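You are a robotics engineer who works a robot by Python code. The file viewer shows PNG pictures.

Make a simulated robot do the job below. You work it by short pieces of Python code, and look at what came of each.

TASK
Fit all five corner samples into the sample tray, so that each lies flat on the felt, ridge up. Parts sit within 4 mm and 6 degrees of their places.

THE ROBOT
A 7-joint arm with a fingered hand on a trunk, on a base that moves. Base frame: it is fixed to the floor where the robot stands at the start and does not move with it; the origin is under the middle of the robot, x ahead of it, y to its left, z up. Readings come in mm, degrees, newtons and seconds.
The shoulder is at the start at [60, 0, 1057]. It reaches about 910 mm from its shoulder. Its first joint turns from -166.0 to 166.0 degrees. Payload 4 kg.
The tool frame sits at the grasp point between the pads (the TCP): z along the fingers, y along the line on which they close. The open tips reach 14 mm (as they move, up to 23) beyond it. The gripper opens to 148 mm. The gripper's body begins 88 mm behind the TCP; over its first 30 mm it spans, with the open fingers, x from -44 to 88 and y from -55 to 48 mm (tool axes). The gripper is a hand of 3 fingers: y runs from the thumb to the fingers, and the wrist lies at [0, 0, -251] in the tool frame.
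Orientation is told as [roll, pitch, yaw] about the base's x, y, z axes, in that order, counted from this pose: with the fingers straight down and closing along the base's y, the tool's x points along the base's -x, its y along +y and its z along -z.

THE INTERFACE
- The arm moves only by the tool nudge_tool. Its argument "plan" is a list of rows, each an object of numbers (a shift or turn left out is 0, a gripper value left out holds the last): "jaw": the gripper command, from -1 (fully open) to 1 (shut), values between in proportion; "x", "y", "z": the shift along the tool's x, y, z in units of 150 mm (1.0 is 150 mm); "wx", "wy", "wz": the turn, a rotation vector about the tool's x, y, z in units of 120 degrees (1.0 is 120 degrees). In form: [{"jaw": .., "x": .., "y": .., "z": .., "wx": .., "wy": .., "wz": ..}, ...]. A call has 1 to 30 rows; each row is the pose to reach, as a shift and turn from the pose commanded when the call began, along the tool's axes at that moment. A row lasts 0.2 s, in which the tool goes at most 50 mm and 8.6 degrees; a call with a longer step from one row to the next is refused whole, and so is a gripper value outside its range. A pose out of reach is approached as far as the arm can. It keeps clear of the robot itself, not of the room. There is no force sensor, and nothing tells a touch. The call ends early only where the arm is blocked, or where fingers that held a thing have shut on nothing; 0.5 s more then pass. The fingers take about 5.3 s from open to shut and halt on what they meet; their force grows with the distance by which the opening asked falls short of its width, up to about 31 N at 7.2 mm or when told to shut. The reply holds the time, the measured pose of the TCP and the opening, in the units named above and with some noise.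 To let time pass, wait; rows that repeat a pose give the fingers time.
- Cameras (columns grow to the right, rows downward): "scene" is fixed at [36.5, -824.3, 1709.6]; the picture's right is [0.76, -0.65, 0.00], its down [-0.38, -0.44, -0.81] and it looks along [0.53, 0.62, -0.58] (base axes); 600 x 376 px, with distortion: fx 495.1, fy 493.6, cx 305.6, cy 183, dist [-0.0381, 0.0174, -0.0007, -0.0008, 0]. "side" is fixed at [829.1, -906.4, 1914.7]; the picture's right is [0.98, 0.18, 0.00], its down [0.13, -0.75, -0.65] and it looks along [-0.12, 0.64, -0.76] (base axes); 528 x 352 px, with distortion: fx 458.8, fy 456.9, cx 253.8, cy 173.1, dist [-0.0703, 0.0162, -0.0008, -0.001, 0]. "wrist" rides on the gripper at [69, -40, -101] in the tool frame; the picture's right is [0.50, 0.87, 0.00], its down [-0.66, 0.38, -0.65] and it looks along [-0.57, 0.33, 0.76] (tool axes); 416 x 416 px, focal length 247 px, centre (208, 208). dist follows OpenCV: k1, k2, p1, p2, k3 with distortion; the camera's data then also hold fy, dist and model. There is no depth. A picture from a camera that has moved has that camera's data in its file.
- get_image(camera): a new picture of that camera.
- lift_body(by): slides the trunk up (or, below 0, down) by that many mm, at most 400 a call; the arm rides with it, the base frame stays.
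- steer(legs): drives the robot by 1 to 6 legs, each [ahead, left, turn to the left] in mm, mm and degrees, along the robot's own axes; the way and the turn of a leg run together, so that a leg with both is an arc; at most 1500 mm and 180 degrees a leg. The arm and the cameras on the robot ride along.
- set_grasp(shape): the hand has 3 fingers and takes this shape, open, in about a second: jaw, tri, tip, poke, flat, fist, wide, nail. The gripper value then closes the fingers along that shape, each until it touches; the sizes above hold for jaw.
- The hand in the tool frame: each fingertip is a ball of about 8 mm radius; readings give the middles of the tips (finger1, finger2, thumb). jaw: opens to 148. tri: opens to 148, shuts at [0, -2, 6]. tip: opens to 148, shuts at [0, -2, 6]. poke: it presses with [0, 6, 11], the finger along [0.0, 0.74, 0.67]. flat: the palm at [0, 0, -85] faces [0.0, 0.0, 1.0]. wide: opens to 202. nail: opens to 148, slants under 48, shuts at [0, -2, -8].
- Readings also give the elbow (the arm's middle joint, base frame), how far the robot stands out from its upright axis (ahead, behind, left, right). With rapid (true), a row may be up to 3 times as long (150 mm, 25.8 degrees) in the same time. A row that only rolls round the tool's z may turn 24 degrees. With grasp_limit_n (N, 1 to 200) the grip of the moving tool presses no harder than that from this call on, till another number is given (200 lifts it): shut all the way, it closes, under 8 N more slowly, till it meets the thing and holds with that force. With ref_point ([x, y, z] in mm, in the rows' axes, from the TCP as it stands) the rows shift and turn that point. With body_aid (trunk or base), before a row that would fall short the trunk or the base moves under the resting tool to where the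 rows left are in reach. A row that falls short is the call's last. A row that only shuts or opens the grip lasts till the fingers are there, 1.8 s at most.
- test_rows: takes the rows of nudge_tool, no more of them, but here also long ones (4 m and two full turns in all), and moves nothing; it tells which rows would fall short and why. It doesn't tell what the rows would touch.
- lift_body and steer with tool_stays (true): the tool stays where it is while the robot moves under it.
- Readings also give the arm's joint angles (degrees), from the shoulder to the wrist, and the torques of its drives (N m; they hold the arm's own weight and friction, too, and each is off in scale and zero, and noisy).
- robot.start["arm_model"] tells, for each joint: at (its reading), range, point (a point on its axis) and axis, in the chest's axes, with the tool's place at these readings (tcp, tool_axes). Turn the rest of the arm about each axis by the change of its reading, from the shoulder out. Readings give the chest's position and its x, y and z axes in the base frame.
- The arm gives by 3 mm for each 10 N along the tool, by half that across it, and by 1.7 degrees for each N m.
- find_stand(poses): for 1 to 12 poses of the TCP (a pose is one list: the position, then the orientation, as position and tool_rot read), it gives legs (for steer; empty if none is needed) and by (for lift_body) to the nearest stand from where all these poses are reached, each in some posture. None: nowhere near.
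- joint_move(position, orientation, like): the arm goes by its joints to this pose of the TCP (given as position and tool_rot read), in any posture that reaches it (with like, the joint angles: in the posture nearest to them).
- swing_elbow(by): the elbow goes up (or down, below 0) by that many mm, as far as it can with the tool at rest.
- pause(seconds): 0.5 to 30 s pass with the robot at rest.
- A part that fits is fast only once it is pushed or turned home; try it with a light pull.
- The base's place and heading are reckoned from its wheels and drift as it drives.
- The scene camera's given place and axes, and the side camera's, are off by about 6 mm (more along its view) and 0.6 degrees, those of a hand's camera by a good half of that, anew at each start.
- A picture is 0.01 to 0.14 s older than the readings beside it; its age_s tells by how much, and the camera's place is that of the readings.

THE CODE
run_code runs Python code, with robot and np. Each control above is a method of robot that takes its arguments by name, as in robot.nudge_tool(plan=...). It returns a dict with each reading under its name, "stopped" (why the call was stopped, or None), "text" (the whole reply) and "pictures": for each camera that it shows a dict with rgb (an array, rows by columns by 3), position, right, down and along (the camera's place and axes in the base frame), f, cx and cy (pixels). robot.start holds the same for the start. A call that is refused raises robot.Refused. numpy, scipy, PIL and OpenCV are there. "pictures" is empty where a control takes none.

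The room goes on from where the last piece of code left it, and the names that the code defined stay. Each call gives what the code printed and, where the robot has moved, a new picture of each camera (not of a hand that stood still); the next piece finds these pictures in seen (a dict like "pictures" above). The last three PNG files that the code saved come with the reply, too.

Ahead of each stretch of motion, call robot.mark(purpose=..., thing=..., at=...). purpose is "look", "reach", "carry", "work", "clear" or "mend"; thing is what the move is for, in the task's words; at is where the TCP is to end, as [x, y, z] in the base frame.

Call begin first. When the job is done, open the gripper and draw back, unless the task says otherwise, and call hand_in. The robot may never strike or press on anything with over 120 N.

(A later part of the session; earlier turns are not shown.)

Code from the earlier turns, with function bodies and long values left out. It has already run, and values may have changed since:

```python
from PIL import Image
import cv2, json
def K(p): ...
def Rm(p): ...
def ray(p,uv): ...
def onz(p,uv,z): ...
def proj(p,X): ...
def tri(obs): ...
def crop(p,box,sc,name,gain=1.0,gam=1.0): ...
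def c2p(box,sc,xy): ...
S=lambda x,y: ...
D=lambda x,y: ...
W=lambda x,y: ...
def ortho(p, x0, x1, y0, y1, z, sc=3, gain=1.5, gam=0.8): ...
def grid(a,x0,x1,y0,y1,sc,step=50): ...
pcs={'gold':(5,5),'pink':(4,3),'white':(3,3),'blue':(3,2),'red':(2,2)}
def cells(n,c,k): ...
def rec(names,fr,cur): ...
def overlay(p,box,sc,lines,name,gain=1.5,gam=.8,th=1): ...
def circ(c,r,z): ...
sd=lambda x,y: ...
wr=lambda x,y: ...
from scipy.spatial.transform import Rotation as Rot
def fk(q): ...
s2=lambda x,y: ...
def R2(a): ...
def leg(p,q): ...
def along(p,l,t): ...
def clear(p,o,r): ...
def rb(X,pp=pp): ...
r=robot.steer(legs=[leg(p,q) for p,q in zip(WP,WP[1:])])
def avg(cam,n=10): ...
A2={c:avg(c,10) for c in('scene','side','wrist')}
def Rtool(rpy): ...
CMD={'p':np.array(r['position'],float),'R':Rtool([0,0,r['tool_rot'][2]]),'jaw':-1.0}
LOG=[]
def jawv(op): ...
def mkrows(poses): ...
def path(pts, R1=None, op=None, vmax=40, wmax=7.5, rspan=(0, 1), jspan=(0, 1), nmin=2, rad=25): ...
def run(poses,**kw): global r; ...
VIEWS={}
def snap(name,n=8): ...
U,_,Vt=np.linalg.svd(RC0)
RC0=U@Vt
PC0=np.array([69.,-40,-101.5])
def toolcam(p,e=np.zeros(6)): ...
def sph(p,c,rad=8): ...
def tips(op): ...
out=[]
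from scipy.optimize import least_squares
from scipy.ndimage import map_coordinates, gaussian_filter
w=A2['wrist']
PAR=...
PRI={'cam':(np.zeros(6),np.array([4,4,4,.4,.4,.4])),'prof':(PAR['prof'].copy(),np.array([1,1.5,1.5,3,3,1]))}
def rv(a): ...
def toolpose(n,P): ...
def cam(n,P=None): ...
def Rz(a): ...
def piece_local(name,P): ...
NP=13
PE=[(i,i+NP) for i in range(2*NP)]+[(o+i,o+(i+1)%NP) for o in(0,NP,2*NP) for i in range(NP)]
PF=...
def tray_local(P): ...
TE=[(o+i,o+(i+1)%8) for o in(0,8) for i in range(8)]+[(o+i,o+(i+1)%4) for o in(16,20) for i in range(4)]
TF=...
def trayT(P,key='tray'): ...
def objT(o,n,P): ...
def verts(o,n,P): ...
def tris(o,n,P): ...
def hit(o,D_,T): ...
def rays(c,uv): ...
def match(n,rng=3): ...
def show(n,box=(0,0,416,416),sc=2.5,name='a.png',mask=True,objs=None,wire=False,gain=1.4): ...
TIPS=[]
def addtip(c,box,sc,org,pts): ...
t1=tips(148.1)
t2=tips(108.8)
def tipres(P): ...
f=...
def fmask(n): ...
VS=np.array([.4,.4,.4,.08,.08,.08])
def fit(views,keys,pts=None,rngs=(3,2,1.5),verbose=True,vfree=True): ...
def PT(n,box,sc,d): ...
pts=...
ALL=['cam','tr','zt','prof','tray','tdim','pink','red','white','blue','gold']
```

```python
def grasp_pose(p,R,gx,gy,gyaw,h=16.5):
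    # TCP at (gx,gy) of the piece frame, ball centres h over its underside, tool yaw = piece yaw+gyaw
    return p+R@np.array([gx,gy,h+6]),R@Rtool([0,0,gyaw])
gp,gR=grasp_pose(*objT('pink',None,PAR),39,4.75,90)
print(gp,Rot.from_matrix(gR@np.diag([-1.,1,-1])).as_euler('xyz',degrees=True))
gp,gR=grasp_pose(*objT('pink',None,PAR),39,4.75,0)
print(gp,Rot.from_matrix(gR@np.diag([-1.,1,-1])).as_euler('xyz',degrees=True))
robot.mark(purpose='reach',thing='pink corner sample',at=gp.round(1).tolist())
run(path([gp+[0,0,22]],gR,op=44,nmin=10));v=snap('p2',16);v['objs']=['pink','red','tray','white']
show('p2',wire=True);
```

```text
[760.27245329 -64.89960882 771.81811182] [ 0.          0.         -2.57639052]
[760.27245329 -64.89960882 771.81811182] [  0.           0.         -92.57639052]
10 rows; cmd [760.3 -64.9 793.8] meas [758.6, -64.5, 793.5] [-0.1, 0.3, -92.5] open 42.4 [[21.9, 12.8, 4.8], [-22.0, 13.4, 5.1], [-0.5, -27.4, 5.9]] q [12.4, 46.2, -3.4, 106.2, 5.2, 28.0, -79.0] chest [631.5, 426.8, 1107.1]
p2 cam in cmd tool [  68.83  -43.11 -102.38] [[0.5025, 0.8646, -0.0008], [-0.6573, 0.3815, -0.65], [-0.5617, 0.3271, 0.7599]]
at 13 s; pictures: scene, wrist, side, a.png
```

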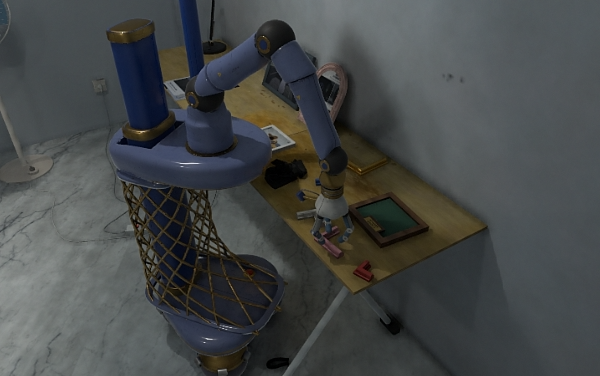

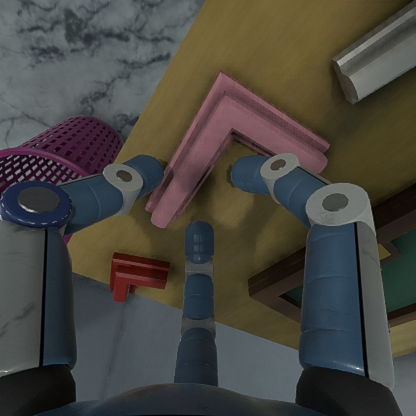

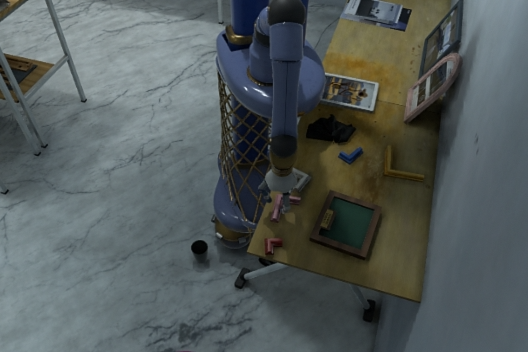

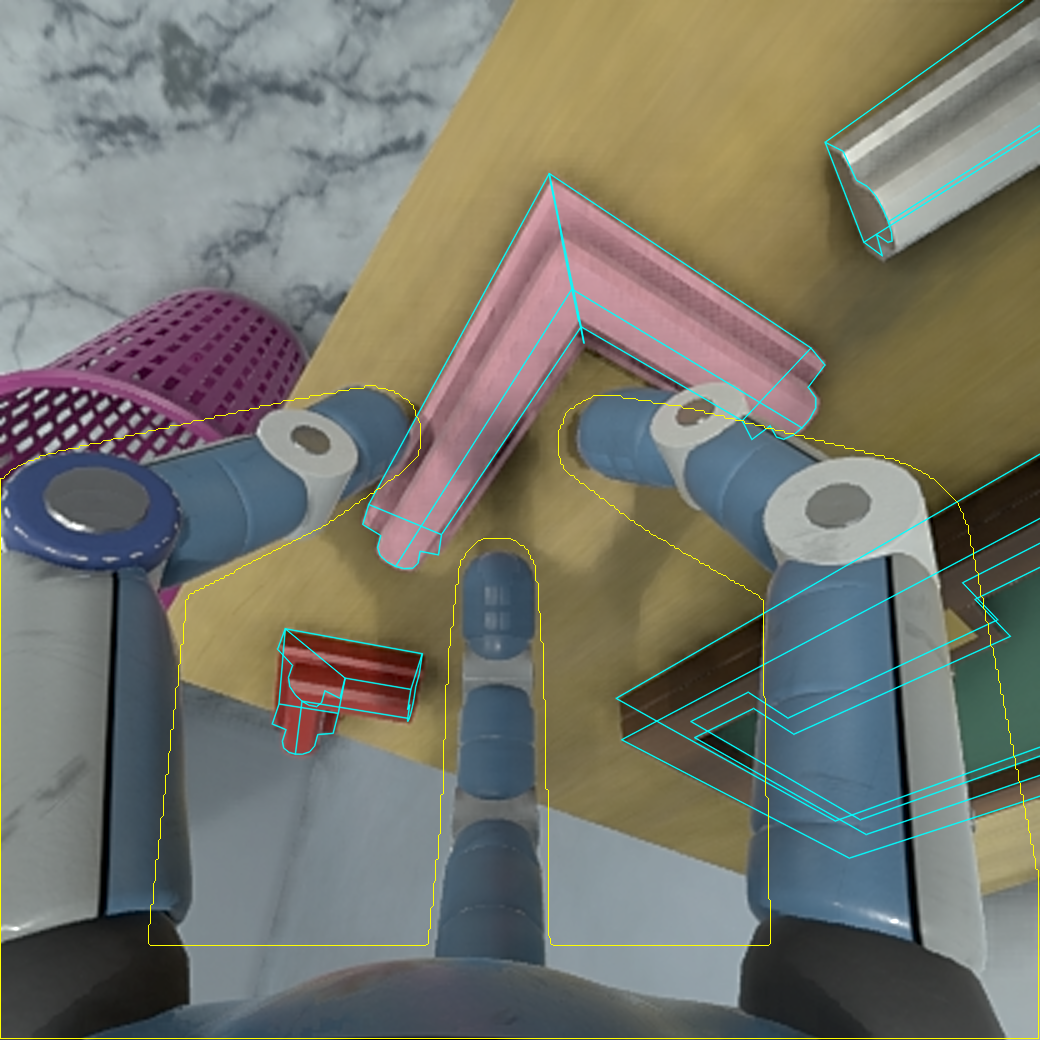

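```python
fit(['s','p1','p2'],ALL,rngs=(3,2,1.5))
v=VIEWS['p2'];q=toolcam(v,PAR['cam'])
overlay(q,(95,140,315,290),5,[(sph(q,c),(255,0,0)) for c in v['read']['fingertips']]+[(sph(q,c),(0,255,0)) for c in tips(42.4)],'a.png')
a=np.hstack([show('p2',(322,45,372,110),10,None,wire=True,mask=False),crop(v,(322,45,372,110),10,None,1.6,.8)]);Image.fromarray(a).save('b.png')
a=np.hstack([show('p2',(104,245,174,307),9,None,wire=True,mask=False),crop(v,(104,245,174,307),9,None,2,.7)]);Image.fromarray(a).save('c.png')
```

```text
cam [4.02, 3.87, 2.42, -0.15, -0.01, 0.25] +-[0.24, 0.28, 0.48, 0.07, 0.09, 0.09]
tr [8.22] +-[0.2]
zt [749.2] +-[0.79]
prof [11.95, 9.09, 6.68, 15.51, 20.31, 26.0] +-[0.07, 0.3, 0.22, 0.62, 0.24, 0.09]
tray [924.8, -0.95, -103.94] +-[0.74, 0.75, 0.14]
tdim [155.79, 129.47, 19.63, 18.46, 11.29, 51.34, 129.16, 26.01] +-[0.6, 0.63, 0.16, 0.14, 0.3, 0.64, 0.63, 0.29]
pink [757.67, -26.05, -92.72] +-[0.37, 0.38, 0.12]
red [747.53, -194.62, -79.27] +-[0.47, 0.79, 0.32]
white [830.32, 70.1, 155.29] +-[0.53, 0.43, 0.19]
blue [966.97, 175.08, 55.16] +-[1.16, 0.72, 0.81]
gold [1102.17, 141.03, -3.45] +-[1.51, 1.19, 0.65]
v_s [0.23, -0.09, 0.12, -0.02, -0.09, 0.01] 
v_p1 [0.16, -0.18, 0.02, -0.0, 0.01, -0.02] 
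v_p2 [-0.39, 0.27, -0.14, 0.02, 0.05, 0.02] 
{'s:tray': (114, 0.1), 's:pink': (39, 0.72), 's:red': (18, 0.13), 's:white': (49, 0.24), 's:blue': (29, 0.11), 's:gold': (35, 0.2), 'p1:tray': (155, 0.08), 'p1:pink': (120, 0.12), 'p1:red': (43, 0.16), 'p1:white': (75, 0.28), 'p2:pink': (139, 0.13), 'p2:red': (68, 0.14), 'p2:tray': (88, 0.1), 'p2:white': (57, 0.1)}
at 13 s; pictures: a.png, b.png, c.png
```

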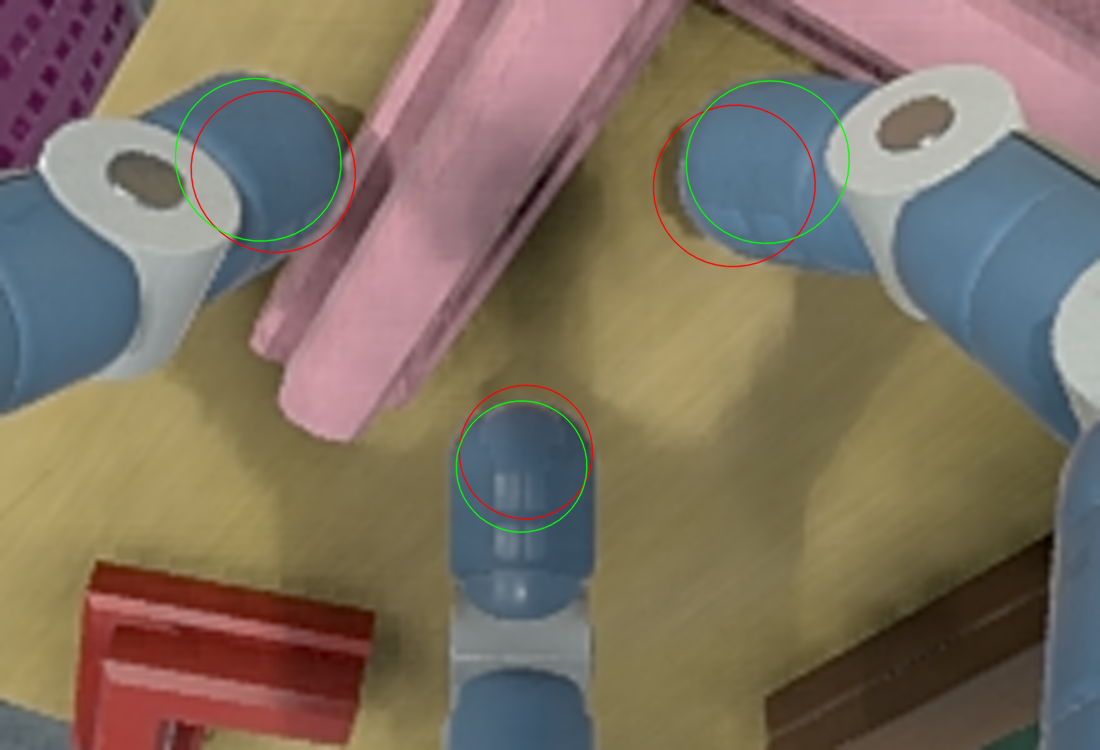

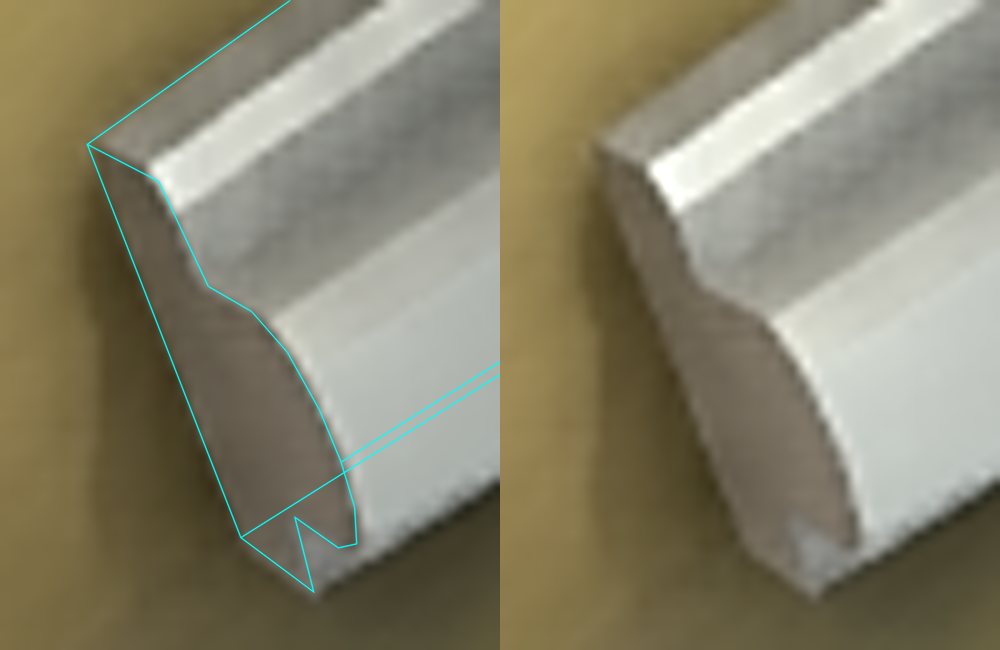

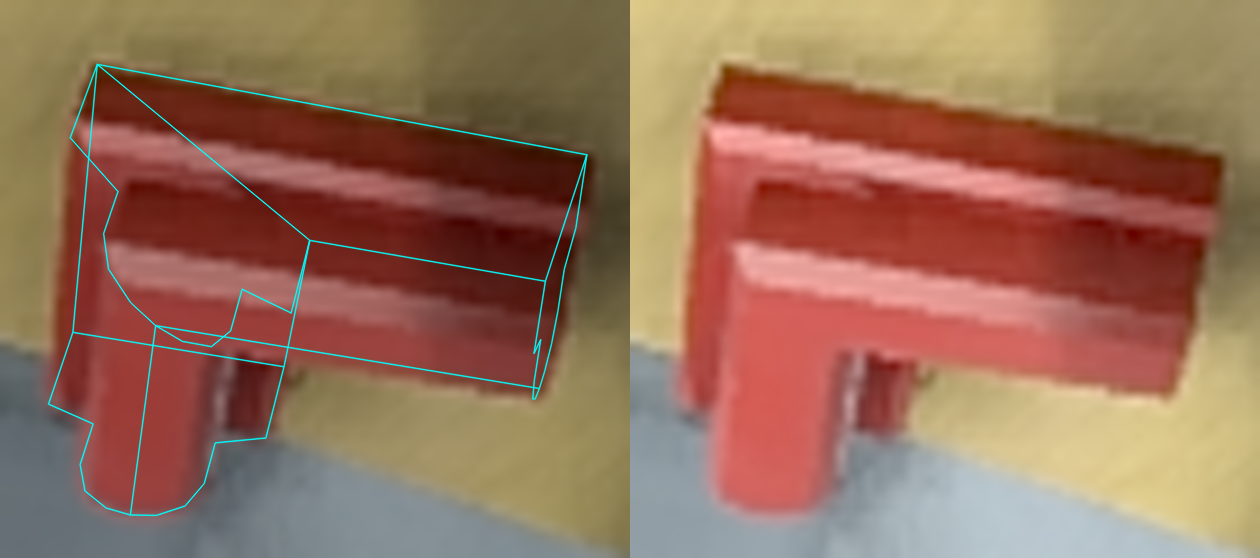

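```python
def hub(v,c0,r0):
    g=gaussian_filter(v['f32'].mean(-1),.4);c=np.array(c0,float)
    for it in range(3):
        P_=[]
        for t in np.linspace(0,2*np.pi,48,endpoint=False):
            rr=np.arange(2,r0*1.7,.2);x=c[0]+rr*np.cos(t);y=c[1]+rr*np.sin(t);pr=map_coordinates(g,[y,x],order=1,mode='nearest');k=np.argmax(np.gradient(gaussian_filter(pr,2)));P_.append((x[k],y[k]))
        P_=np.float32(P_);e=cv2.fitEllipse(P_);d=np.linalg.norm(((P_-e[0])@R2(e[2]))/(np.array(e[1])/2),axis=1)-1
        e=cv2.fitEllipse(P_[np.abs(d)<np.percentile(np.abs(d),80)]);c=np.array(e[0])
    return c,np.round(e[1],1)
HB={'s':{2:(12.8,130.3),0:(372.3,132)},'p1':{2:(56.5,149.3),0:(346.8,141.3)},'p2':{2:(123.6,175.3),0:(277.6,164.4)}}
for n in HB:
    for i in HB[n]: c,ax=hub(VIEWS[n],HB[n][i],8);print(n,i,c.round(2),ax);HB[n][i]=c
DIR={0:np.array([.866,.5,0]),2:np.array([0,-1.,0])};NRM={0:np.array([.5,-.866,0]),2:np.array([1.,0,0])}
for dz in(0,-2,-4):
  for d in(8.5,10):
    e=PAR['cam'].copy();e[2]+=dz;q=toolcam(VIEWS['s'],e);o=[]
    for i in(0,2):
        for n in HB:
            ry=rays(q,HB[n][i][None])[0];X=q['position']+ry*(d-q['position']@NRM[i])/(ry@NRM[i]);t=np.array(VIEWS[n]['read']['fingertips'][i])
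            dr=(X-t)@DIR[i];h=t[2]-X[2];o.append((round(float(np.hypot(dr,h)),1),round(float(np.degrees(np.arctan2(dr,h))))))
    print(dz,d,o)
```

```text
s 2 [ 12.48 130.02] [11.9 24.5]
s 0 [372.12 132.1 ] [11.5 23.1]
p1 2 [ 56.62 149.41] [10.8 20.8]
p1 0 [346.3  141.61] [10.8 20.8]
p2 2 [124.06 175.54] [10.2 16.7]
p2 0 [277.66 164.32] [ 9.5 16.8]
0 8.5 [(23.3, -14), (23.3, 16), (24.4, 49), (23.5, -12), (23.2, 0), (23.6, 26)]
0 10 [(25.5, -14), (25.2, 13), (26.0, 45), (25.6, -14), (25.1, -2), (25.3, 24)]
-2 8.5 [(25.2, -12), (25.2, 14), (25.8, 46), (25.5, -11), (25.2, 0), (25.4, 24)]
-2 10 [(27.4, -13), (27.1, 12), (27.4, 42), (27.5, -13), (27.1, -2), (27.1, 22)]
-4 8.5 [(27.2, -12), (27.1, 13), (27.2, 43), (27.4, -11), (27.2, 0), (27.2, 22)]
-4 10 [(29.4, -12), (29.1, 11), (28.9, 40), (29.5, -12), (29.1, -2), (29.0, 21)]
at 13 s; pictures: none, as the robot has not moved
```

```python
TIPS=[]
D3=np.array([[.866,.5,0],[-.866,.5,0],[0,-1,0]])
def addtip(n,i,ang,box,sc,org,pts):
    c=np.array(VIEWS[n]['read']['fingertips'][i]);c=D3[i]*(c@D3[i])+[0,0,c[2]];u=D3[i]*np.sin(np.radians(ang))-np.array([0,0,np.cos(np.radians(ang))])
    TIPS.extend((c,np.array(c2p(box,sc,(x-org[0],y-org[1]))),u) for x,y in pts)
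addtip('s',2,-11,(3,83),5,(0,0),[(130,78),(190,98),(230,135)]);addtip('s',1,-12,(168,247),5,(400,0),[(520,138),(563,118),(605,137)]);addtip('s',0,-12,(332,83),5,(800,0),[(880,115),(950,88),(1020,92)])
addtip('p1',2,0,(50,105),5,(0,400),[(130,480),(185,497),(222,540),(236,590)]);addtip('p1',1,13,(168,231),5,(400,400),[(517,540),(562,519),(607,540)]);addtip('p1',0,13,(286,105),5,(800,400),[(868,640),(854,590),(880,520),(950,487)])
addtip('p2',2,22,(95,140),5,(0,0),[(250,71),(315,100),(342,150),(325,215)]);addtip('p2',1,43,(95,140),5,(0,0),[(470,428),(522,403),(577,428)]);addtip('p2',0,43,(95,140),5,(0,0),[(700,110),(679,175),(710,232),(760,258)])
def tipres(P):
    q=toolcam(VIEWS['s'],P['cam']);C=np.array([t[0]+t[2]*P['tr'][1] for t in TIPS])-q['position'];d=rays(q,np.array([t[1] for t in TIPS]))
    return np.linalg.norm(np.cross(C,d),axis=1)-P['tr'][0]
PAR['tr']=np.array([8.3,0.]);PRI['tr']=(np.array([8.2,2]),np.array([.5,3]))
fit(['s','p1','p2'],ALL,rngs=(2,1.5));print(tipres(PAR).round(1))
```

```text
cam [4.18, 3.94, -2.05, -0.07, 0.02, 0.22] +-[0.24, 0.25, 0.49, 0.07, 0.09, 0.09]
tr [8.88, 5.94] +-[0.18, 0.52]
zt [753.82] +-[0.81]
prof [11.96, 9.05, 6.73, 15.47, 20.34, 26.01] +-[0.07, 0.29, 0.22, 0.63, 0.24, 0.09]
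tray [925.06, -1.39, -103.93] +-[0.74, 0.75, 0.14]
tdim [155.84, 129.58, 19.68, 18.44, 11.11, 51.1, 129.04, 26.01] +-[0.6, 0.62, 0.16, 0.14, 0.27, 0.59, 0.64, 0.3]
pink [757.88, -26.17, -92.77] +-[0.37, 0.4, 0.12]
red [747.62, -194.89, -79.33] +-[0.47, 0.8, 0.32]
white [830.57, 69.95, 155.27] +-[0.53, 0.44, 0.19]
blue [967.36, 174.76, 55.27] +-[1.18, 0.75, 1.02]
gold [1103.11, 140.55, -3.33] +-[1.57, 1.13, 0.64]
v_s [0.16, -0.05, 0.05, -0.0, -0.05, 0.02] 
v_p1 [0.17, -0.15, 0.06, -0.0, 0.01, -0.02] 
v_p2 [-0.33, 0.2, -0.11, 0.03, 0.04, 0.02] 
{'s:tray': (115, 0.1), 's:pink': (40, 0.73), 's:red': (18, 0.13), 's:white': (49, 0.22), 's:blue': (26, 0.11), 's:gold': (24, 0.12), 'p1:tray': (138, 0.08), 'p1:pink': (119, 0.12), 'p1:red': (43, 0.14), 'p1:white': (76, 0.29), 'p2:pink': (137, 0.12), 'p2:red': (68, 0.14), 'p2:tray': (95, 0.1), 'p2:white': (57, 0.09)}
[ 0.2  0.1 -0.3 -0.   0.1  0.   0.1  0.   0.4 -0.   0.3 -0.  -0.1 -0.1
  0.3  0.2  0.4  0.4  0.3 -0.6  0.1 -0.   0.  -0.3 -0.6 -0.4 -0.1 -0.1
  0.  -0.2  0.2]
at 13 s; pictures: none, as the robot has not moved
```

```python
gp,gR=grasp_pose(*objT('pink',None,PAR),39,5.8,0,h=14.9)
robot.mark(purpose='reach',thing='pink corner sample',at=gp.round(1).tolist())
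ps=path([gp],gR,op=38,vmax=10);ps+=[(gp,gR,jawv(10))]
run(ps,grasp_limit_n=12);print(r['text'])
v=snap('p3',12);v['objs']=['pink','red','tray','white']
show('p3',wire=True,mask=False);
```

```text
5 rows; cmd [761.8 -65.4 774.7] meas [760.4, -64.7, 777.0] [0.0, 0.2, -93.0] open 17.1 [[7.6, 6.4, 2.9], [-6.6, 5.9, 2.6], [0.3, -15.5, 5.0]] q [12.3, 48.8, -3.2, 105.4, 5.3, 26.3, -78.4] chest [631.7, 427.3, 1107.1]
t: 16.0
position: [760.4, -64.7, 777.0]
tool_rot: [0.0, 0.2, -93.0]
opening: 17.1
shape: jaw
fingertips: [[7.6, 6.4, 2.9], [-6.6, 5.9, 2.6], [0.3, -15.5, 5.0]]
joint angles: [12.3, 48.8, -3.2, 105.4, 5.3, 26.3, -78.4]
joint torques: [-0.84, -14.89, -0.57, -2.04, 0.03, -0.08, 0.1]
elbow: [733.4, 105.6, 1301.6]
joints allow a turn about the tool's z of: [300.0, -150.0]
trunk travel left (down, up): [-543.0, 47.0]
robot x, y, heading: [629.3, 426.4, -62.2]
stands out: [552.0, 344.0, 328.0, 291.0]
chest position: [631.7, 427.3, 1107.1]
chest axes: [[0.4663, -0.8846, 0.0002], [0.8846, 0.4663, -0.0001], [0.0, 0.0002, 1.0]]
p3 cam in cmd tool [  70.48  -41.44 -104.18] [[0.4956, 0.8686, -0.0002], [-0.6599, 0.3764, -0.6503], [-0.5647, 0.3224, 0.7597]]
at 16 s; pictures: scene, wrist, side, a.png
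```

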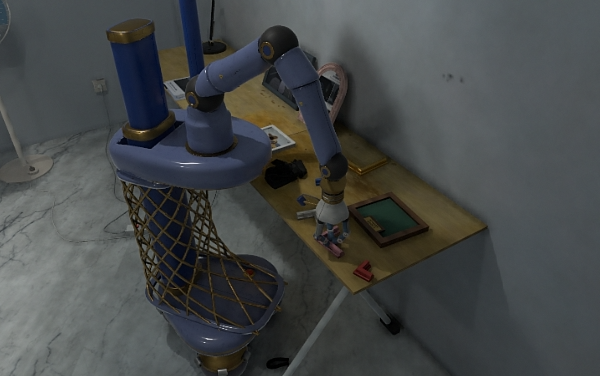

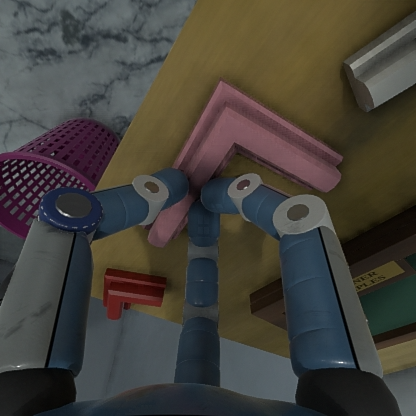

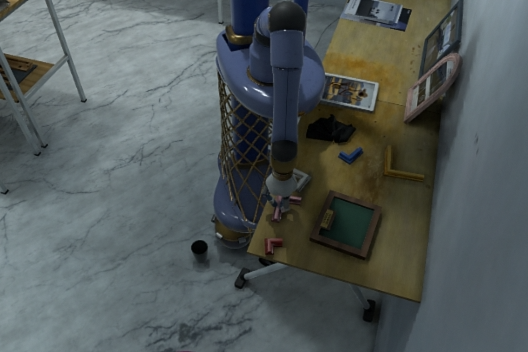

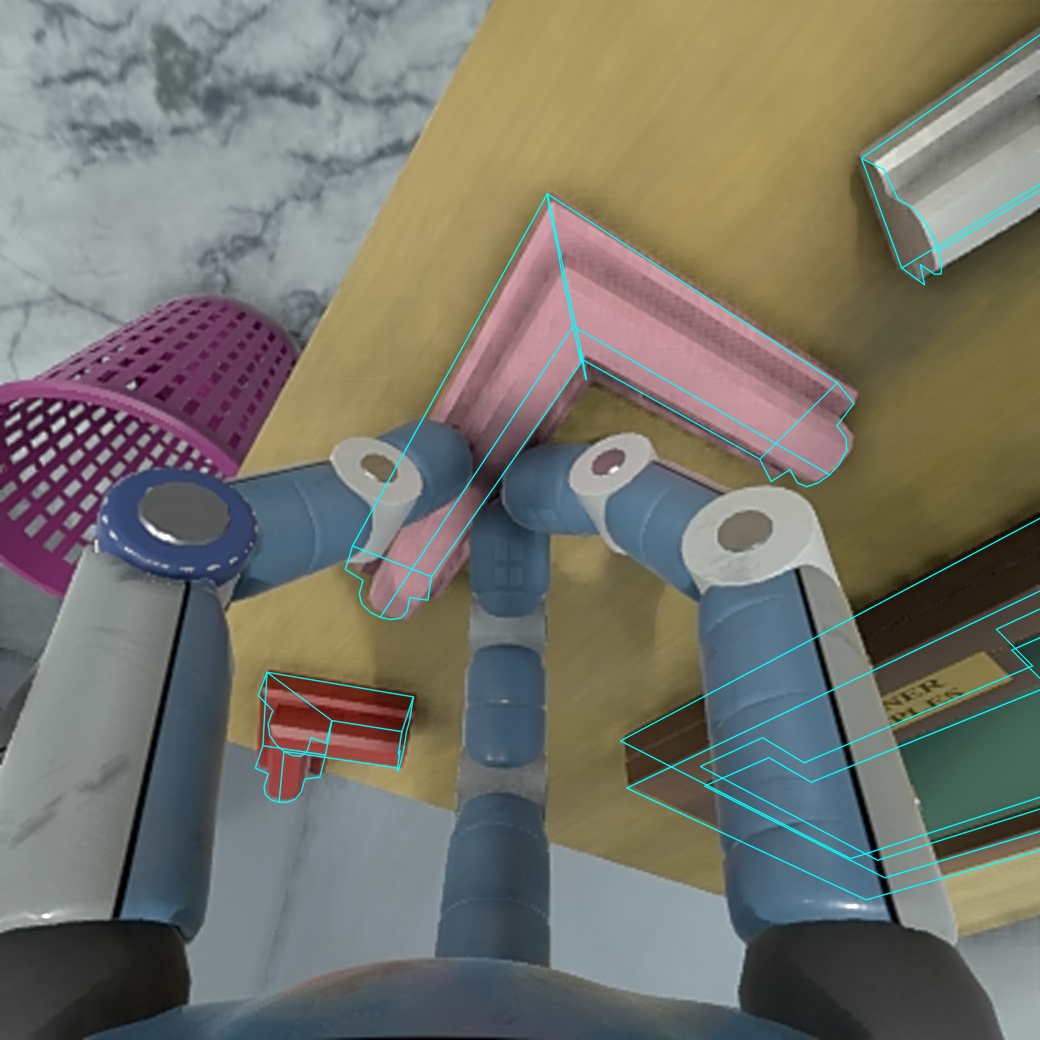

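```python
def inhand(name,n,src=None):
    p,R=objT(src or name.split('_')[0],n,PAR);tp,tR=toolpose(n,PAR);Ru=tR@np.diag([-1.,1,-1]);M=Ru.T@R
    PAR[name]=np.r_[Ru.T@(p-tp),0,0,np.degrees(np.arctan2(M[1,0],M[0,0]))];PRI[name]=(PAR[name].copy(),np.array([5,5,3,3,3,5.]))
def world(o,n):
    p,R=objT(o,n,PAR);return p.round(2),Rot.from_matrix(R).as_euler('xyz',degrees=True).round(2)
inhand('pink_h0','p3');VIEWS['p3']['objs']=['pink_h0','red','tray','white']
fit(['p3'],['pink_h0'],rngs=(5,3,2,1.5));print(world('pink_h0','p3'),world('pink','p3'))
v=VIEWS['p3'];q=toolcam(v,PAR['cam'])
show('p3',(125,70,355,270),4.5,'a.png')
overlay(q,(130,150,280,260),7,[(sph(q,c),(255,0,0)) for c in v['read']['fingertips']],'b.png',2)
sc_=avg('scene');sd_=avg('side');Image.fromarray(np.hstack([crop(sc_,(305,205,365,270),9,None,1.8,.8),crop(sd_,(255,170,315,235),9,None,1.8,.8)])).save('c.png')
for c,l in LOG: print(l['joint torques'],(np.array(l['position'])-c['p']).round(1))
```

```text
pink_h0 [-37.97, -3.69, -24.48, -0.59, -0.83, 0.75] +-[0.1, 0.09, 0.4, 0.69, 0.29, 0.13]
v_p3 [0.32, 0.28, 1.34, 0.03, 0.04, -0.22] 
{'p3:pink_h0': (105, 0.06), 'p3:red': (62, 0.21), 'p3:tray': (68, 0.1), 'p3:white': (49, 0.1)}
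(array([760.4 , -27.01, 751.6 ]), array([ -0.64,  -0.8 , -92.23])) (array([757.88, -26.17, 753.82]), array([  0.  ,   0.  , -92.77]))
[-0.35, -14.42, -0.46, -3.37, 0.01, -0.12, 0.03] [-0.8 -0.9 -0.4]
[0.02, -15.83, -0.24, -3.1, 0.0, -0.13, 0.04] [-1.7  0.4 -0.3]
[-0.84, -14.89, -0.57, -2.04, 0.03, -0.08, 0.1] [-1.4  0.7  2.3]
at 16 s; pictures: a.png, b.png, c.png
```

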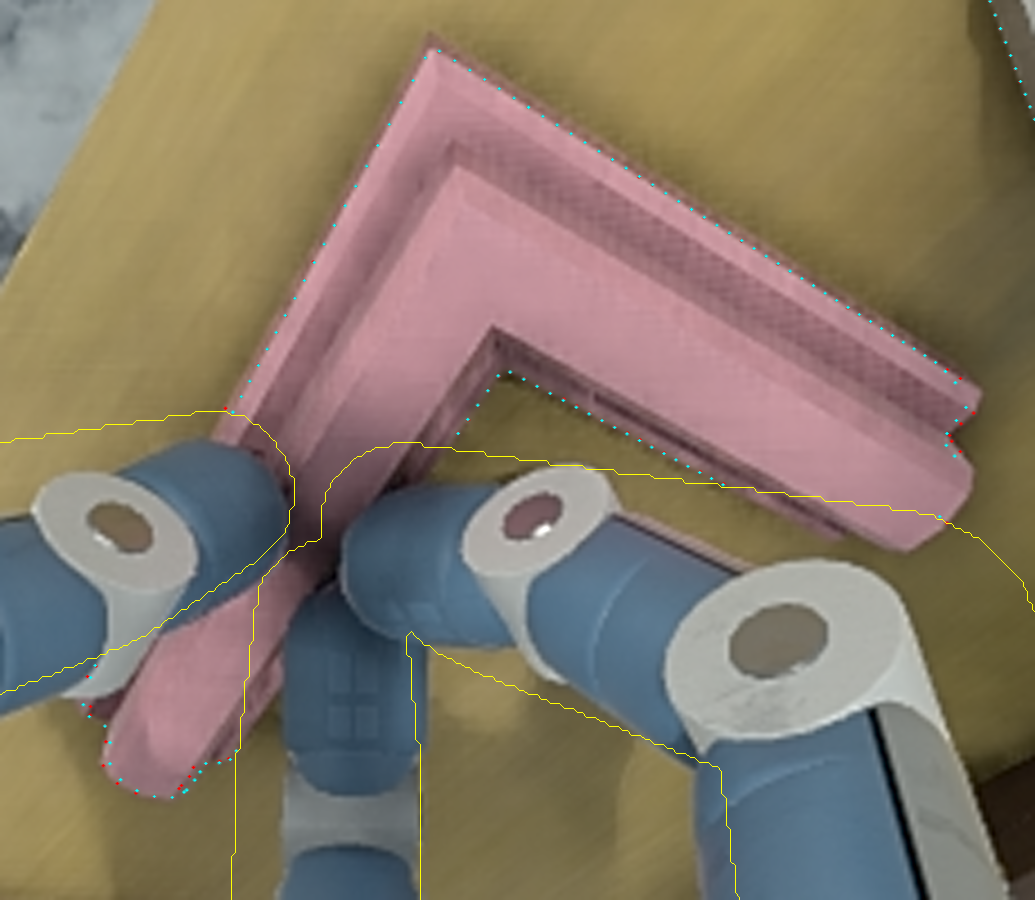

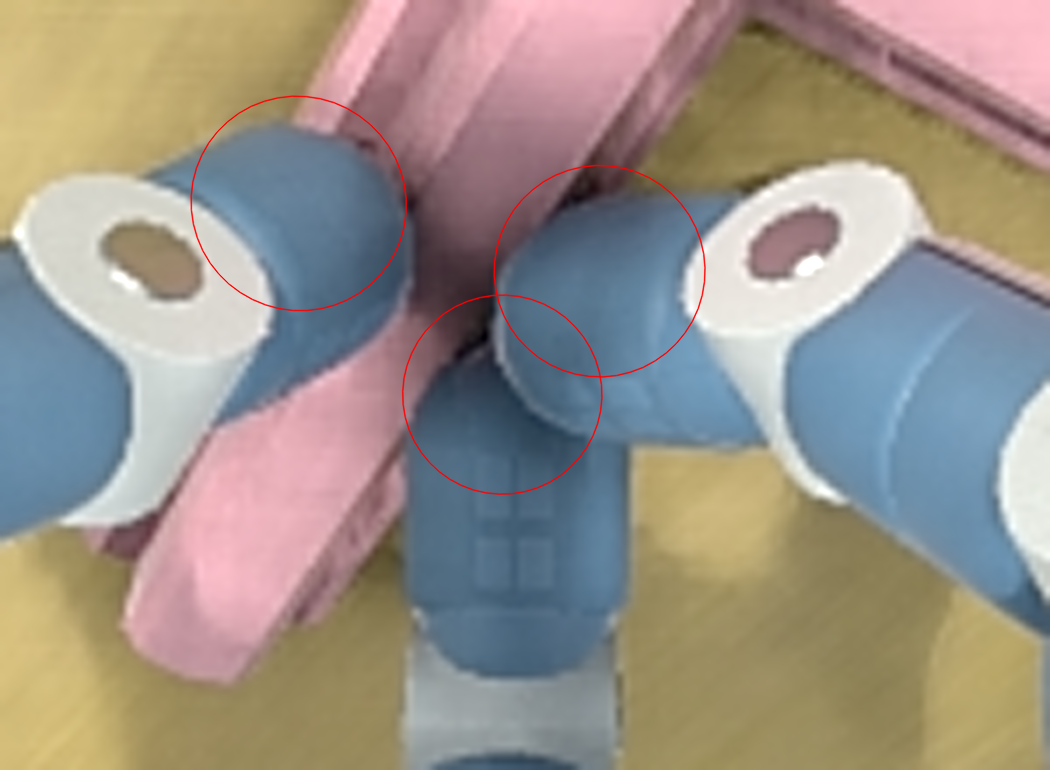

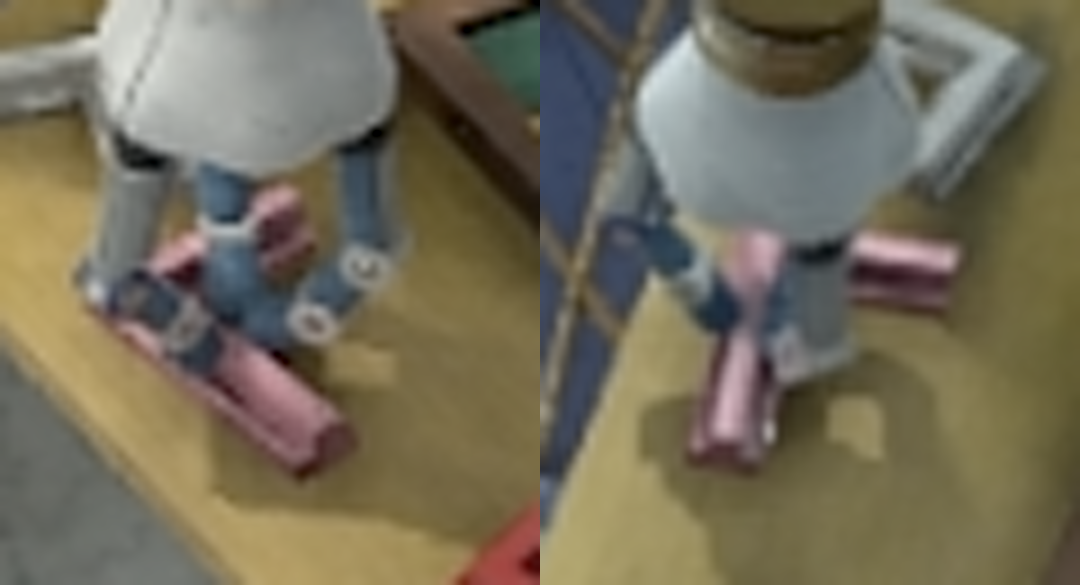

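```python
import inspect
def edge_g(pr,mode):
    g=pr[:,5:]-pr[:,:-5];lum=g.mean(-1)
    if mode=='lum': return np.sqrt(lum**2+2*((g-lum[...,None])**2).sum(-1))
    ch=pr/(pr.mean(-1,keepdims=True)+8);gc=ch[:,5:]-ch[:,:-5];gc-=gc.mean(-1,keepdims=True)
    return np.sqrt((gc**2).sum(-1)*120**2+(.25*lum)**2)
def match(n,rng=3):
    v=VIEWS[n];c=cam(n);m=fmask(n);img=255*(v['f32']/255)**.7;res=[]
    allT={o:tris(o,n,PAR) for o in v['objs']+v.get('occ',[])};AT=np.concatenate(list(allT.values()))
    for o in v['objs']:
        V=verts(o,n,PAR);ist=o.startswith('tray');S_=[]
        for i,j in (TE if ist else PE):
            if min((V[[i,j]]-c['position'])@c['along'])<25: continue
            a,b=proj(c,V[[i,j]]);l=np.linalg.norm(b-a)
            if l<2.5: continue
            k=max(1,min(40,int(l/3)));nn=np.array([a[1]-b[1],b[0]-a[0]])/l
            S_+=[(i,j,t,*nn) for t in (np.arange(k)+.5)/k]
        if not S_: continue
        S_=np.array(S_);I=S_[:,0].astype(int);J=S_[:,1].astype(int);t=S_[:,2:3];N=S_[:,3:5]
        X=V[I]*(1-t)+V[J]*t;uv=proj(c,X);ok=(uv>4).all(1)&(uv<411).all(1)
        ui=np.clip(uv.round().astype(int),0,415);ok&=m[ui[:,1],ui[:,0]]==0
        dist=np.linalg.norm(X-c['position'],axis=1);ok&=hit(c['position'],rays(c,uv),AT)>dist-.4
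        oth=[allT[k] for k in allT if k!=o]
        if oth:
            oth=np.concatenate(oth)
            for sg in(-2.5,2.5): ok&=hit(c['position'],rays(c,uv+sg*N),oth)>dist-2
        if not ist:
            h1=hit(c['position'],rays(c,uv+.15*N),allT[o]);h2=hit(c['position'],rays(c,uv-.15*N),allT[o]);ok&=np.isinf(h1)|np.isinf(h2)
        else:
            low=((I>=8)&(I<16))|(I>=20);dz=np.where(I<16,PAR['tdim'][3]-PAR['tdim'][4],PAR['tdim'][3])*np.where(low,1,-1)
            X2=X+np.c_[0*dz,0*dz,dz];u2=proj(c,X2);vis2=hit(c['position'],rays(c,u2),allT[o])>np.linalg.norm(X2-c['position'],axis=1)-.4
            ok&=~(vis2&(np.abs(((u2-uv)*N).sum(1))<2.5))
        offs=np.arange(-rng-1,rng+1.01,.25)
        G=uv[:,None]+offs[None,:,None]*N[:,None];Tn=np.c_[-N[:,1],N[:,0]][:,None]
        pr=sum(np.stack([map_coordinates(img[...,ch],[(G+k*Tn)[...,1],(G+k*Tn)[...,0]],order=1,mode='nearest') for ch in range(3)],-1) for k in(-1,-.5,0,.5,1))/5
        go=(offs[5:]+offs[:-5])/2;g=edge_g(pr,'lum' if ist else 'chr')
        k=np.argmax(g*np.exp(-.5*(go/rng)**2),1);ar=np.arange(len(k))
        for _ in range(3):
            k=np.clip(k,1,len(go)-2);k=k+np.argmax(np.c_[g[ar,k-1],g[ar,k],g[ar,k+1]],1)-1
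        ok&=(k>0)&(k<len(go)-1);k=np.clip(k,1,len(go)-2);ok&=g[ar,k]>6
        off=go[k]+.25*np.clip(.5*(g[ar,k-1]-g[ar,k+1])/(g[ar,k-1]-2*g[ar,k]+g[ar,k+1]-1e-9),-1,1)
        if ok.any(): res.append((o,I[ok],J[ok],t[ok],N[ok],(uv+off[:,None]*N)[ok]))
    return res
def fmask(n):
    v=VIEWS[n];q=toolcam(v,PAR['cam']);m=np.zeros((416,416),np.uint8);m[378:]=1
    for i,t in enumerate(v['read']['fingertips']):
        t=np.array(t);d=D3[i];rho=t@d;an=np.radians(np.interp(rho,[8,27,63,82],[34,22,0,-11]) if i==2 else np.interp(rho,[8,25,62,82],[56,43,13,-12]))
        u=d*np.sin(an)-np.array([0,0,np.cos(an)])
        ch=[(t+5.9*u,10),(t+27.3*u,11.8),(d*np.interp(rho,[8,25,62,82],[54,61,70,71])+[0,0,-46],12.5),(d*44+[0,0,-89],10)]
        for a,b in zip(ch,ch[1:]):
            uv=np.vstack([proj(q,sph(q,*x)) for x in(a,b)]);cv2.fillConvexPoly(m,cv2.convexHull(np.int32(uv.round())),1)
    for poly in v.get('mask',[]): cv2.fillPoly(m,[np.int32(poly)],1)
    return m
gp=CMD['p']+[0,0,-3.0]
robot.mark(purpose='reach',thing='pink corner sample',at=gp.round(1).tolist())
run([(CMD['p'],gR,jawv(34)),(gp,gR,jawv(34)),(gp,gR,jawv(10))],grasp_limit_n=12);print(r['joint torques'])
v=snap('p4',12);v['objs']=['pink_h','red','tray','white'];inhand('pink_h','p4')
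fit(['p4'],['pink_h'],rngs=(5,3,2,1.5));print(world('pink_h','p4'))
show('p4',(125,70,375,290),4.2,'a.png');
```

```text
3 rows; cmd [761.8 -65.4 771.7] meas [759.7, -64.3, 773.1] [0.1, 0.2, -93.0] open 20.2 [[5.8, 7.2, 2.7], [-6.5, 7.0, 2.0], [-0.2, -16.6, 5.2]] q [12.4, 49.3, -3.0, 105.2, 5.4, 25.9, -78.5] chest [631.8, 427.2, 1107.1]
[0.23, -16.03, -0.43, -2.21, -0.03, -0.04, 0.04]
p4 cam in cmd tool [  69.91  -40.92 -102.58] [[0.4966, 0.868, -0.0011], [-0.6599, 0.3768, -0.6501], [-0.5638, 0.3236, 0.7599]]
pink_h [-38.13, -5.03, -20.65, 1.79, -1.4, 1.08] +-[0.12, 0.11, 0.56, 0.71, 0.37, 0.12]
v_p4 [0.55, 0.27, 0.7, 0.07, -0.01, -0.28] 
{'p4:pink_h': (99, 0.13), 'p4:red': (63, 0.25), 'p4:tray': (43, 0.16), 'p4:white': (47, 0.17)}
(array([759.35, -26.77, 751.82]), array([  1.78,  -1.36, -91.99]))
at 18 s; pictures: scene, wrist, side, a.png
```

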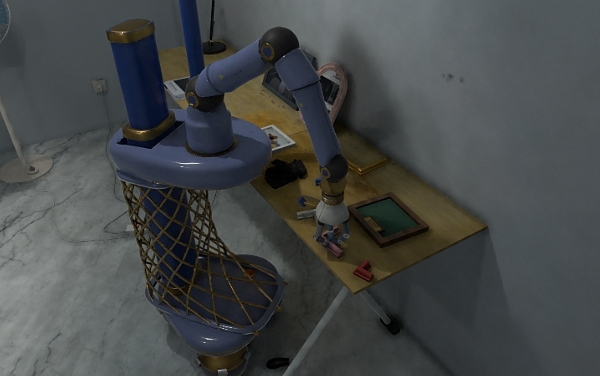

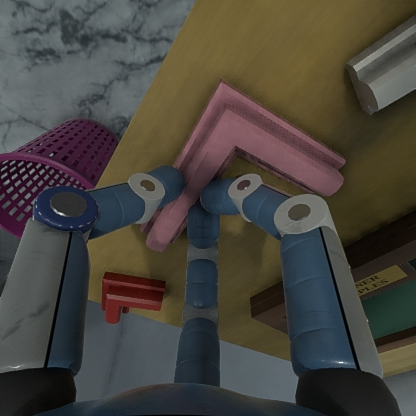

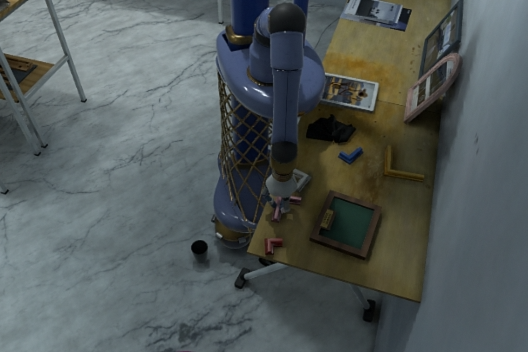

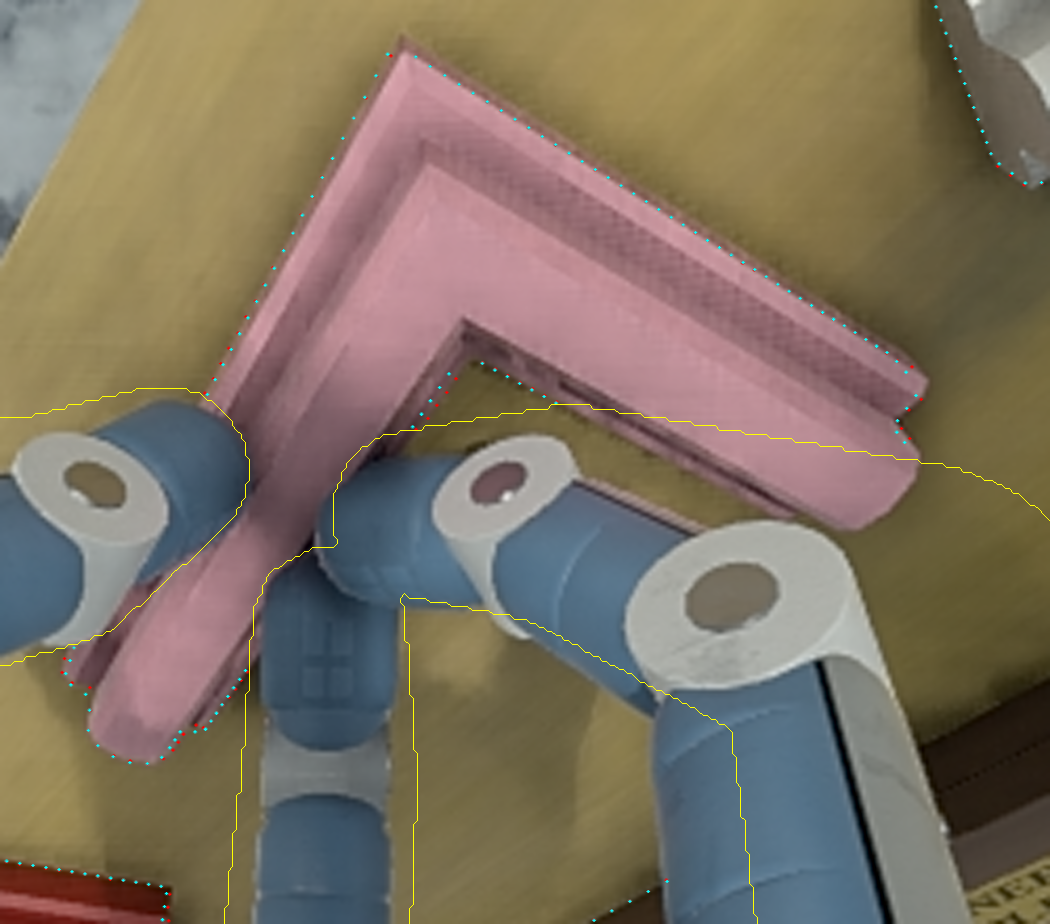

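```python
def piece_local(name,P):
    a,h1,b,h3,h5,pt=P['prof'];n,m=pcs[name];k=h5-h3
    pr=[(a,0),(a,h1),(a-1.2,h1+1.4),(b,h1+2.3),(b,h3),(b*.8,h3+k*.55),(b*.42,h3+k*.88),(0,h5)];pr=pr+[(-x,z) for x,z in pr[-2::-1]]
    return np.array([[(n-1)*pt+a,x,z] for x,z in pr]+[[x,x,z] for x,z in pr]+[[x,(m-1)*pt+a,z] for x,z in pr])
NP=15
PE=[(i,i+NP) for i in range(2*NP)]+[(o+i,o+(i+1)%NP) for o in(0,NP,2*NP) for i in range(NP)]
PF=[(o+i,o+(i+1)%NP,o+NP+(i+1)%NP,o+NP+i) for o in(0,NP) for i in range(NP)]+[(o+i,o+i+1,o+NP-2-i,o+NP-1-i) for o in(0,2*NP) for i in range(7)]
PAR['prof']=np.array([12,7.8,6.9,16.2,20.3,26.]);PRI['prof']=(PAR['prof'].copy(),np.array([.5,1,.7,1,1,.3]))
def match(n,rng=3):
    v=VIEWS[n];c=cam(n);m=fmask(n);img=255*(v['f32']/255)**.7;res=[];o_=c['position']
    allT={o:tris(o,n,PAR) for o in v['objs']+v.get('occ',[])};AT=np.concatenate(list(allT.values()))
    for o in v['objs']:
        V=verts(o,n,PAR);ist=o.startswith('tray');S_=[]
        for i,j in (TE if ist else PE):
            if min((V[[i,j]]-o_)@c['along'])<25: continue
            a,b=proj(c,V[[i,j]]);l=np.linalg.norm(b-a)
            if l<2.5: continue
            k=max(1,min(30,int(l/(3 if l>25 else 2))));nn=np.array([a[1]-b[1],b[0]-a[0]])/l
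            S_+=[(i,j,t,*nn) for t in (np.arange(k)+.5)/k]
        if not S_: continue
        S_=np.array(S_);I=S_[:,0].astype(int);J=S_[:,1].astype(int);t=S_[:,2:3];N=S_[:,3:5]
        X=V[I]*(1-t)+V[J]*t;uv=proj(c,X);ok=(uv>4).all(1)&(uv<411).all(1);pol=np.zeros(len(I))
        ui=np.clip(uv.round().astype(int),0,415);ok&=m[ui[:,1],ui[:,0]]==0
        dist=np.linalg.norm(X-o_,axis=1);ok&=hit(o_,rays(c,uv),AT)>dist-.4
        oth=[allT[k] for k in allT if k!=o]
        if oth:
            oth=np.concatenate(oth)
            for sg in(-2.5,2.5): ok&=hit(o_,rays(c,uv+sg*N),oth)>dist-2
        if not ist:
            sil=np.isinf(hit(o_,rays(c,uv+.15*N),allT[o]))|np.isinf(hit(o_,rays(c,uv-.15*N),allT[o]))
            lon=J-I==NP;k=I%NP;up=np.where(k<7,1,-1);kk=np.minimum(k,14-k)
            def nb(sg):
                a=np.clip(I+sg*up,0,44);b=np.clip(J+sg*up,0,44);return ((proj(c,V[a]*(1-t)+V[b]*t)-uv)*N).sum(1)
            du,dd=nb(1),nb(-1)
            inner=lon&((kk==1)|(kk==4))&(du*dd<0)&(np.abs(du)>1.5)&(np.abs(dd)>.3)
            pol[inner]=np.sign(du[inner]);ok&=(sil&~(lon&(kk==0)&(np.abs(du)<4)))|inner
        else:
            low=((I>=8)&(I<16))|(I>=20);dz=np.where(I<16,PAR['tdim'][3]-PAR['tdim'][4],PAR['tdim'][3])*np.where(low,1,-1)
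            X2=X+np.c_[0*dz,0*dz,dz];u2=proj(c,X2);vis2=hit(o_,rays(c,u2),allT[o])>np.linalg.norm(X2-o_,axis=1)-.4
            ok&=~(vis2&(np.abs(((u2-uv)*N).sum(1))<2.5))
        offs=np.arange(-rng-1,rng+1.01,.25)
        G=uv[:,None]+offs[None,:,None]*N[:,None];Tn=np.c_[-N[:,1],N[:,0]][:,None]
        pr=sum(np.stack([map_coordinates(img[...,ch],[(G+k*Tn)[...,1],(G+k*Tn)[...,0]],order=1,mode='nearest') for ch in range(3)],-1) for k in(-1,-.5,0,.5,1))/5
        go=(offs[5:]+offs[:-5])/2;g=pr[:,5:]-pr[:,:-5];lum=g@[.299,.587,.114];g=np.sqrt(lum**2+(.15 if rng<=2 else 1)*((g-lum[...,None])**2).sum(-1))
        g=np.where(pol[:,None]!=0,lum*pol[:,None],g)
        k=np.argmax(g*np.exp(-.5*(go/rng)**2),1);ar=np.arange(len(k))
        for _ in range(3):
            k=np.clip(k,1,len(go)-2);k=k+np.argmax(np.c_[g[ar,k-1],g[ar,k],g[ar,k+1]],1)-1
        ok&=(k>0)&(k<len(go)-1);k=np.clip(k,1,len(go)-2);ok&=g[ar,k]>5
        off=go[k]+.25*np.clip(.5*(g[ar,k-1]-g[ar,k+1])/(g[ar,k-1]-2*g[ar,k]+g[ar,k+1]-1e-9),-1,1)
        if ok.any(): res.append((o,I[ok],J[ok],t[ok],N[ok],(uv+off[:,None]*N)[ok]))
    return res
def show(n,box=(0,0,416,416),sc=2.5,name='a.png',mask=False,objs=None,wire=False,gain=1.4):
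    c=cam(n);a=np.ascontiguousarray(crop(c,box,sc,None,gain,.8));T=lambda uv:(uv-np.array(box[:2])+.5)*sc-.5
    if wire:
        L=[]
        for o in objs or VIEWS[n]['objs']:
            V=verts(o,n,PAR);L+=[(V[list(e)],(0,255,255)) for e in (TE if o.startswith('tray') else [e for e in PE if abs(e[0]-e[1])!=NP or e[0]%NP in(1,13)])]
        a=overlay(c,box,sc,L,None,gain,.8)
    else:
      for o,I,J,t,N,U in match(n,1.5):
        V=verts(o,n,PAR)
        for q,u in zip(T(proj(c,V[I]*(1-t)+V[J]*t)),T(U)):
            cv2.circle(a,tuple(int(x) for x in np.round(u*8)),8,(255,0,0),-1,cv2.LINE_AA,3);cv2.circle(a,tuple(int(x) for x in np.round(q*8)),8,(0,255,255),-1,cv2.LINE_AA,3)
    if mask:
        for ct in cv2.findContours(fmask(n),cv2.RETR_LIST,cv2.CHAIN_APPROX_NONE)[0]: cv2.polylines(a,[np.int32(T(ct[:,0]))],True,(255,255,0),1)
    if name: Image.fromarray(a).save(name)
    return a
q=toolcam(VIEWS['s'],PAR['cam'])
for n,i,c0,r0 in(('p4',0,(299,212),10),('p4',2,(65.5,205),14),('p4',0,(243.5,185),7),('p4',2,(147.5,185),7),('p2',0,(335,202),11),('p2',2,(39,200),17),('p1',0,(392,200),13),('s',0,(386,199.6),13)):
    c,_=hub(VIEWS[n],c0,r0);d=9 if r0<9 else 11;ry=rays(q,c[None])[0];X=q['position']+ry*(d-q['position']@NRM[i])/(ry@NRM[i]);print(n,i,c.round(1),(X@DIR[i]).round(1),X[2].round(1))
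fit(['s','p1','p2'],ALL,rngs=(2,1.5,1.5))
inhand('pink_h','p4');PAR['pink_h'][:2]+=[.8,.8];PRI['pink_h']=(PAR['pink_h'].copy(),np.array([5,5,.3,.3,.3,5]));fit(['p4'],['pink_h'],rngs=(3,2),verbose=False)
PRI['pink_h']=(PAR['pink_h'].copy(),np.array([5,5,3,3,3,5]));fit(['p4'],['pink_h'],rngs=(2,1.5));print(world('pink_h','p4'))
show('p4',(125,70,375,290),4.2,'a.png');show('p2',(100,10,416,310),3.4,'b.png');
```

```text
p4 0 [298.7 211.7] 44.4 -47.5
p4 2 [ 70.  197.5] 49.0 -44.0
p4 0 [243.2 184.5] 28.4 -19.7
p4 2 [147.3 185. ] 27.9 -20.0
p2 0 [334.7 201.9] 54.4 -48.9
p2 2 [ 45.9 199.6] 54.0 -48.1
p1 0 [392.  200.3] 65.9 -55.2
s 0 [385.7 199.8] 64.9 -54.4
cam [4.14, 3.69, -1.95, -0.02, -0.07, 0.18] +-[0.24, 0.25, 0.49, 0.08, 0.09, 0.09]
tr [8.89, 5.96] +-[0.18, 0.52]
zt [753.96] +-[0.81]
prof [12.68, 6.85, 6.7, 15.79, 19.7, 25.97] +-[0.05, 0.12, 0.06, 0.16, 0.24, 0.09]
tray [925.81, -1.11, -104.09] +-[0.77, 0.75, 0.15]
tdim [156.15, 130.26, 19.69, 18.5, 11.32, 51.0, 129.5, 26.06] +-[0.61, 0.65, 0.17, 0.17, 0.33, 3.0, 0.62, 0.31]
pink [757.68, -25.89, -92.65] +-[0.36, 0.39, 0.12]
red [748.16, -195.28, -79.51] +-[0.46, 0.8, 0.23]
white [831.41, 70.36, 155.34] +-[0.54, 0.44, 0.16]
blue [968.37, 174.21, 55.27] +-[1.34, 0.98, 1.25]
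gold [1015.47, 149.66, -5.85] +-[2.08, 3.92, 2.34]
v_s [0.16, -0.11, 0.1, -0.02, -0.04, -0.01] 
v_p1 [0.21, -0.06, -0.03, -0.03, -0.01, -0.05] 
v_p2 [-0.36, 0.17, -0.07, 0.06, 0.02, 0.06] 
{'s:tray': (110, 0.09), 's:pink': (22, 0.58), 's:red': (10, 0.19), 's:white': (30, 0.16), 's:blue': (22, 0.22), 's:gold': (11, 0.11), 'p1:tray': (144, 0.08), 'p1:pink': (155, 0.09), 'p1:red': (74, 0.11), 'p1:white': (109, 0.06), 'p2:pink': (157, 0.08), 'p2:red': (110, 0.13), 'p2:tray': (60, 0.1), 'p2:white': (80, 0.06)}
pink_h [-39.07, -4.65, -18.59, -0.28, -0.17, 0.64] +-[0.08, 0.09, 0.25, 0.23, 0.15, 0.06]
v_p4 [0.55, 0.21, 0.67, 0.12, -0.06, -0.19] 
{'p4:pink_h': (140, 0.07), 'p4:red': (111, 0.15), 'p4:tray': (35, 0.2), 'p4:white': (62, 0.09)}
(array([759.73, -25.9 , 753.88]), array([-2.300e-01, -5.000e-02, -9.232e+01]))
at 18 s; pictures: a.png, b.png
```

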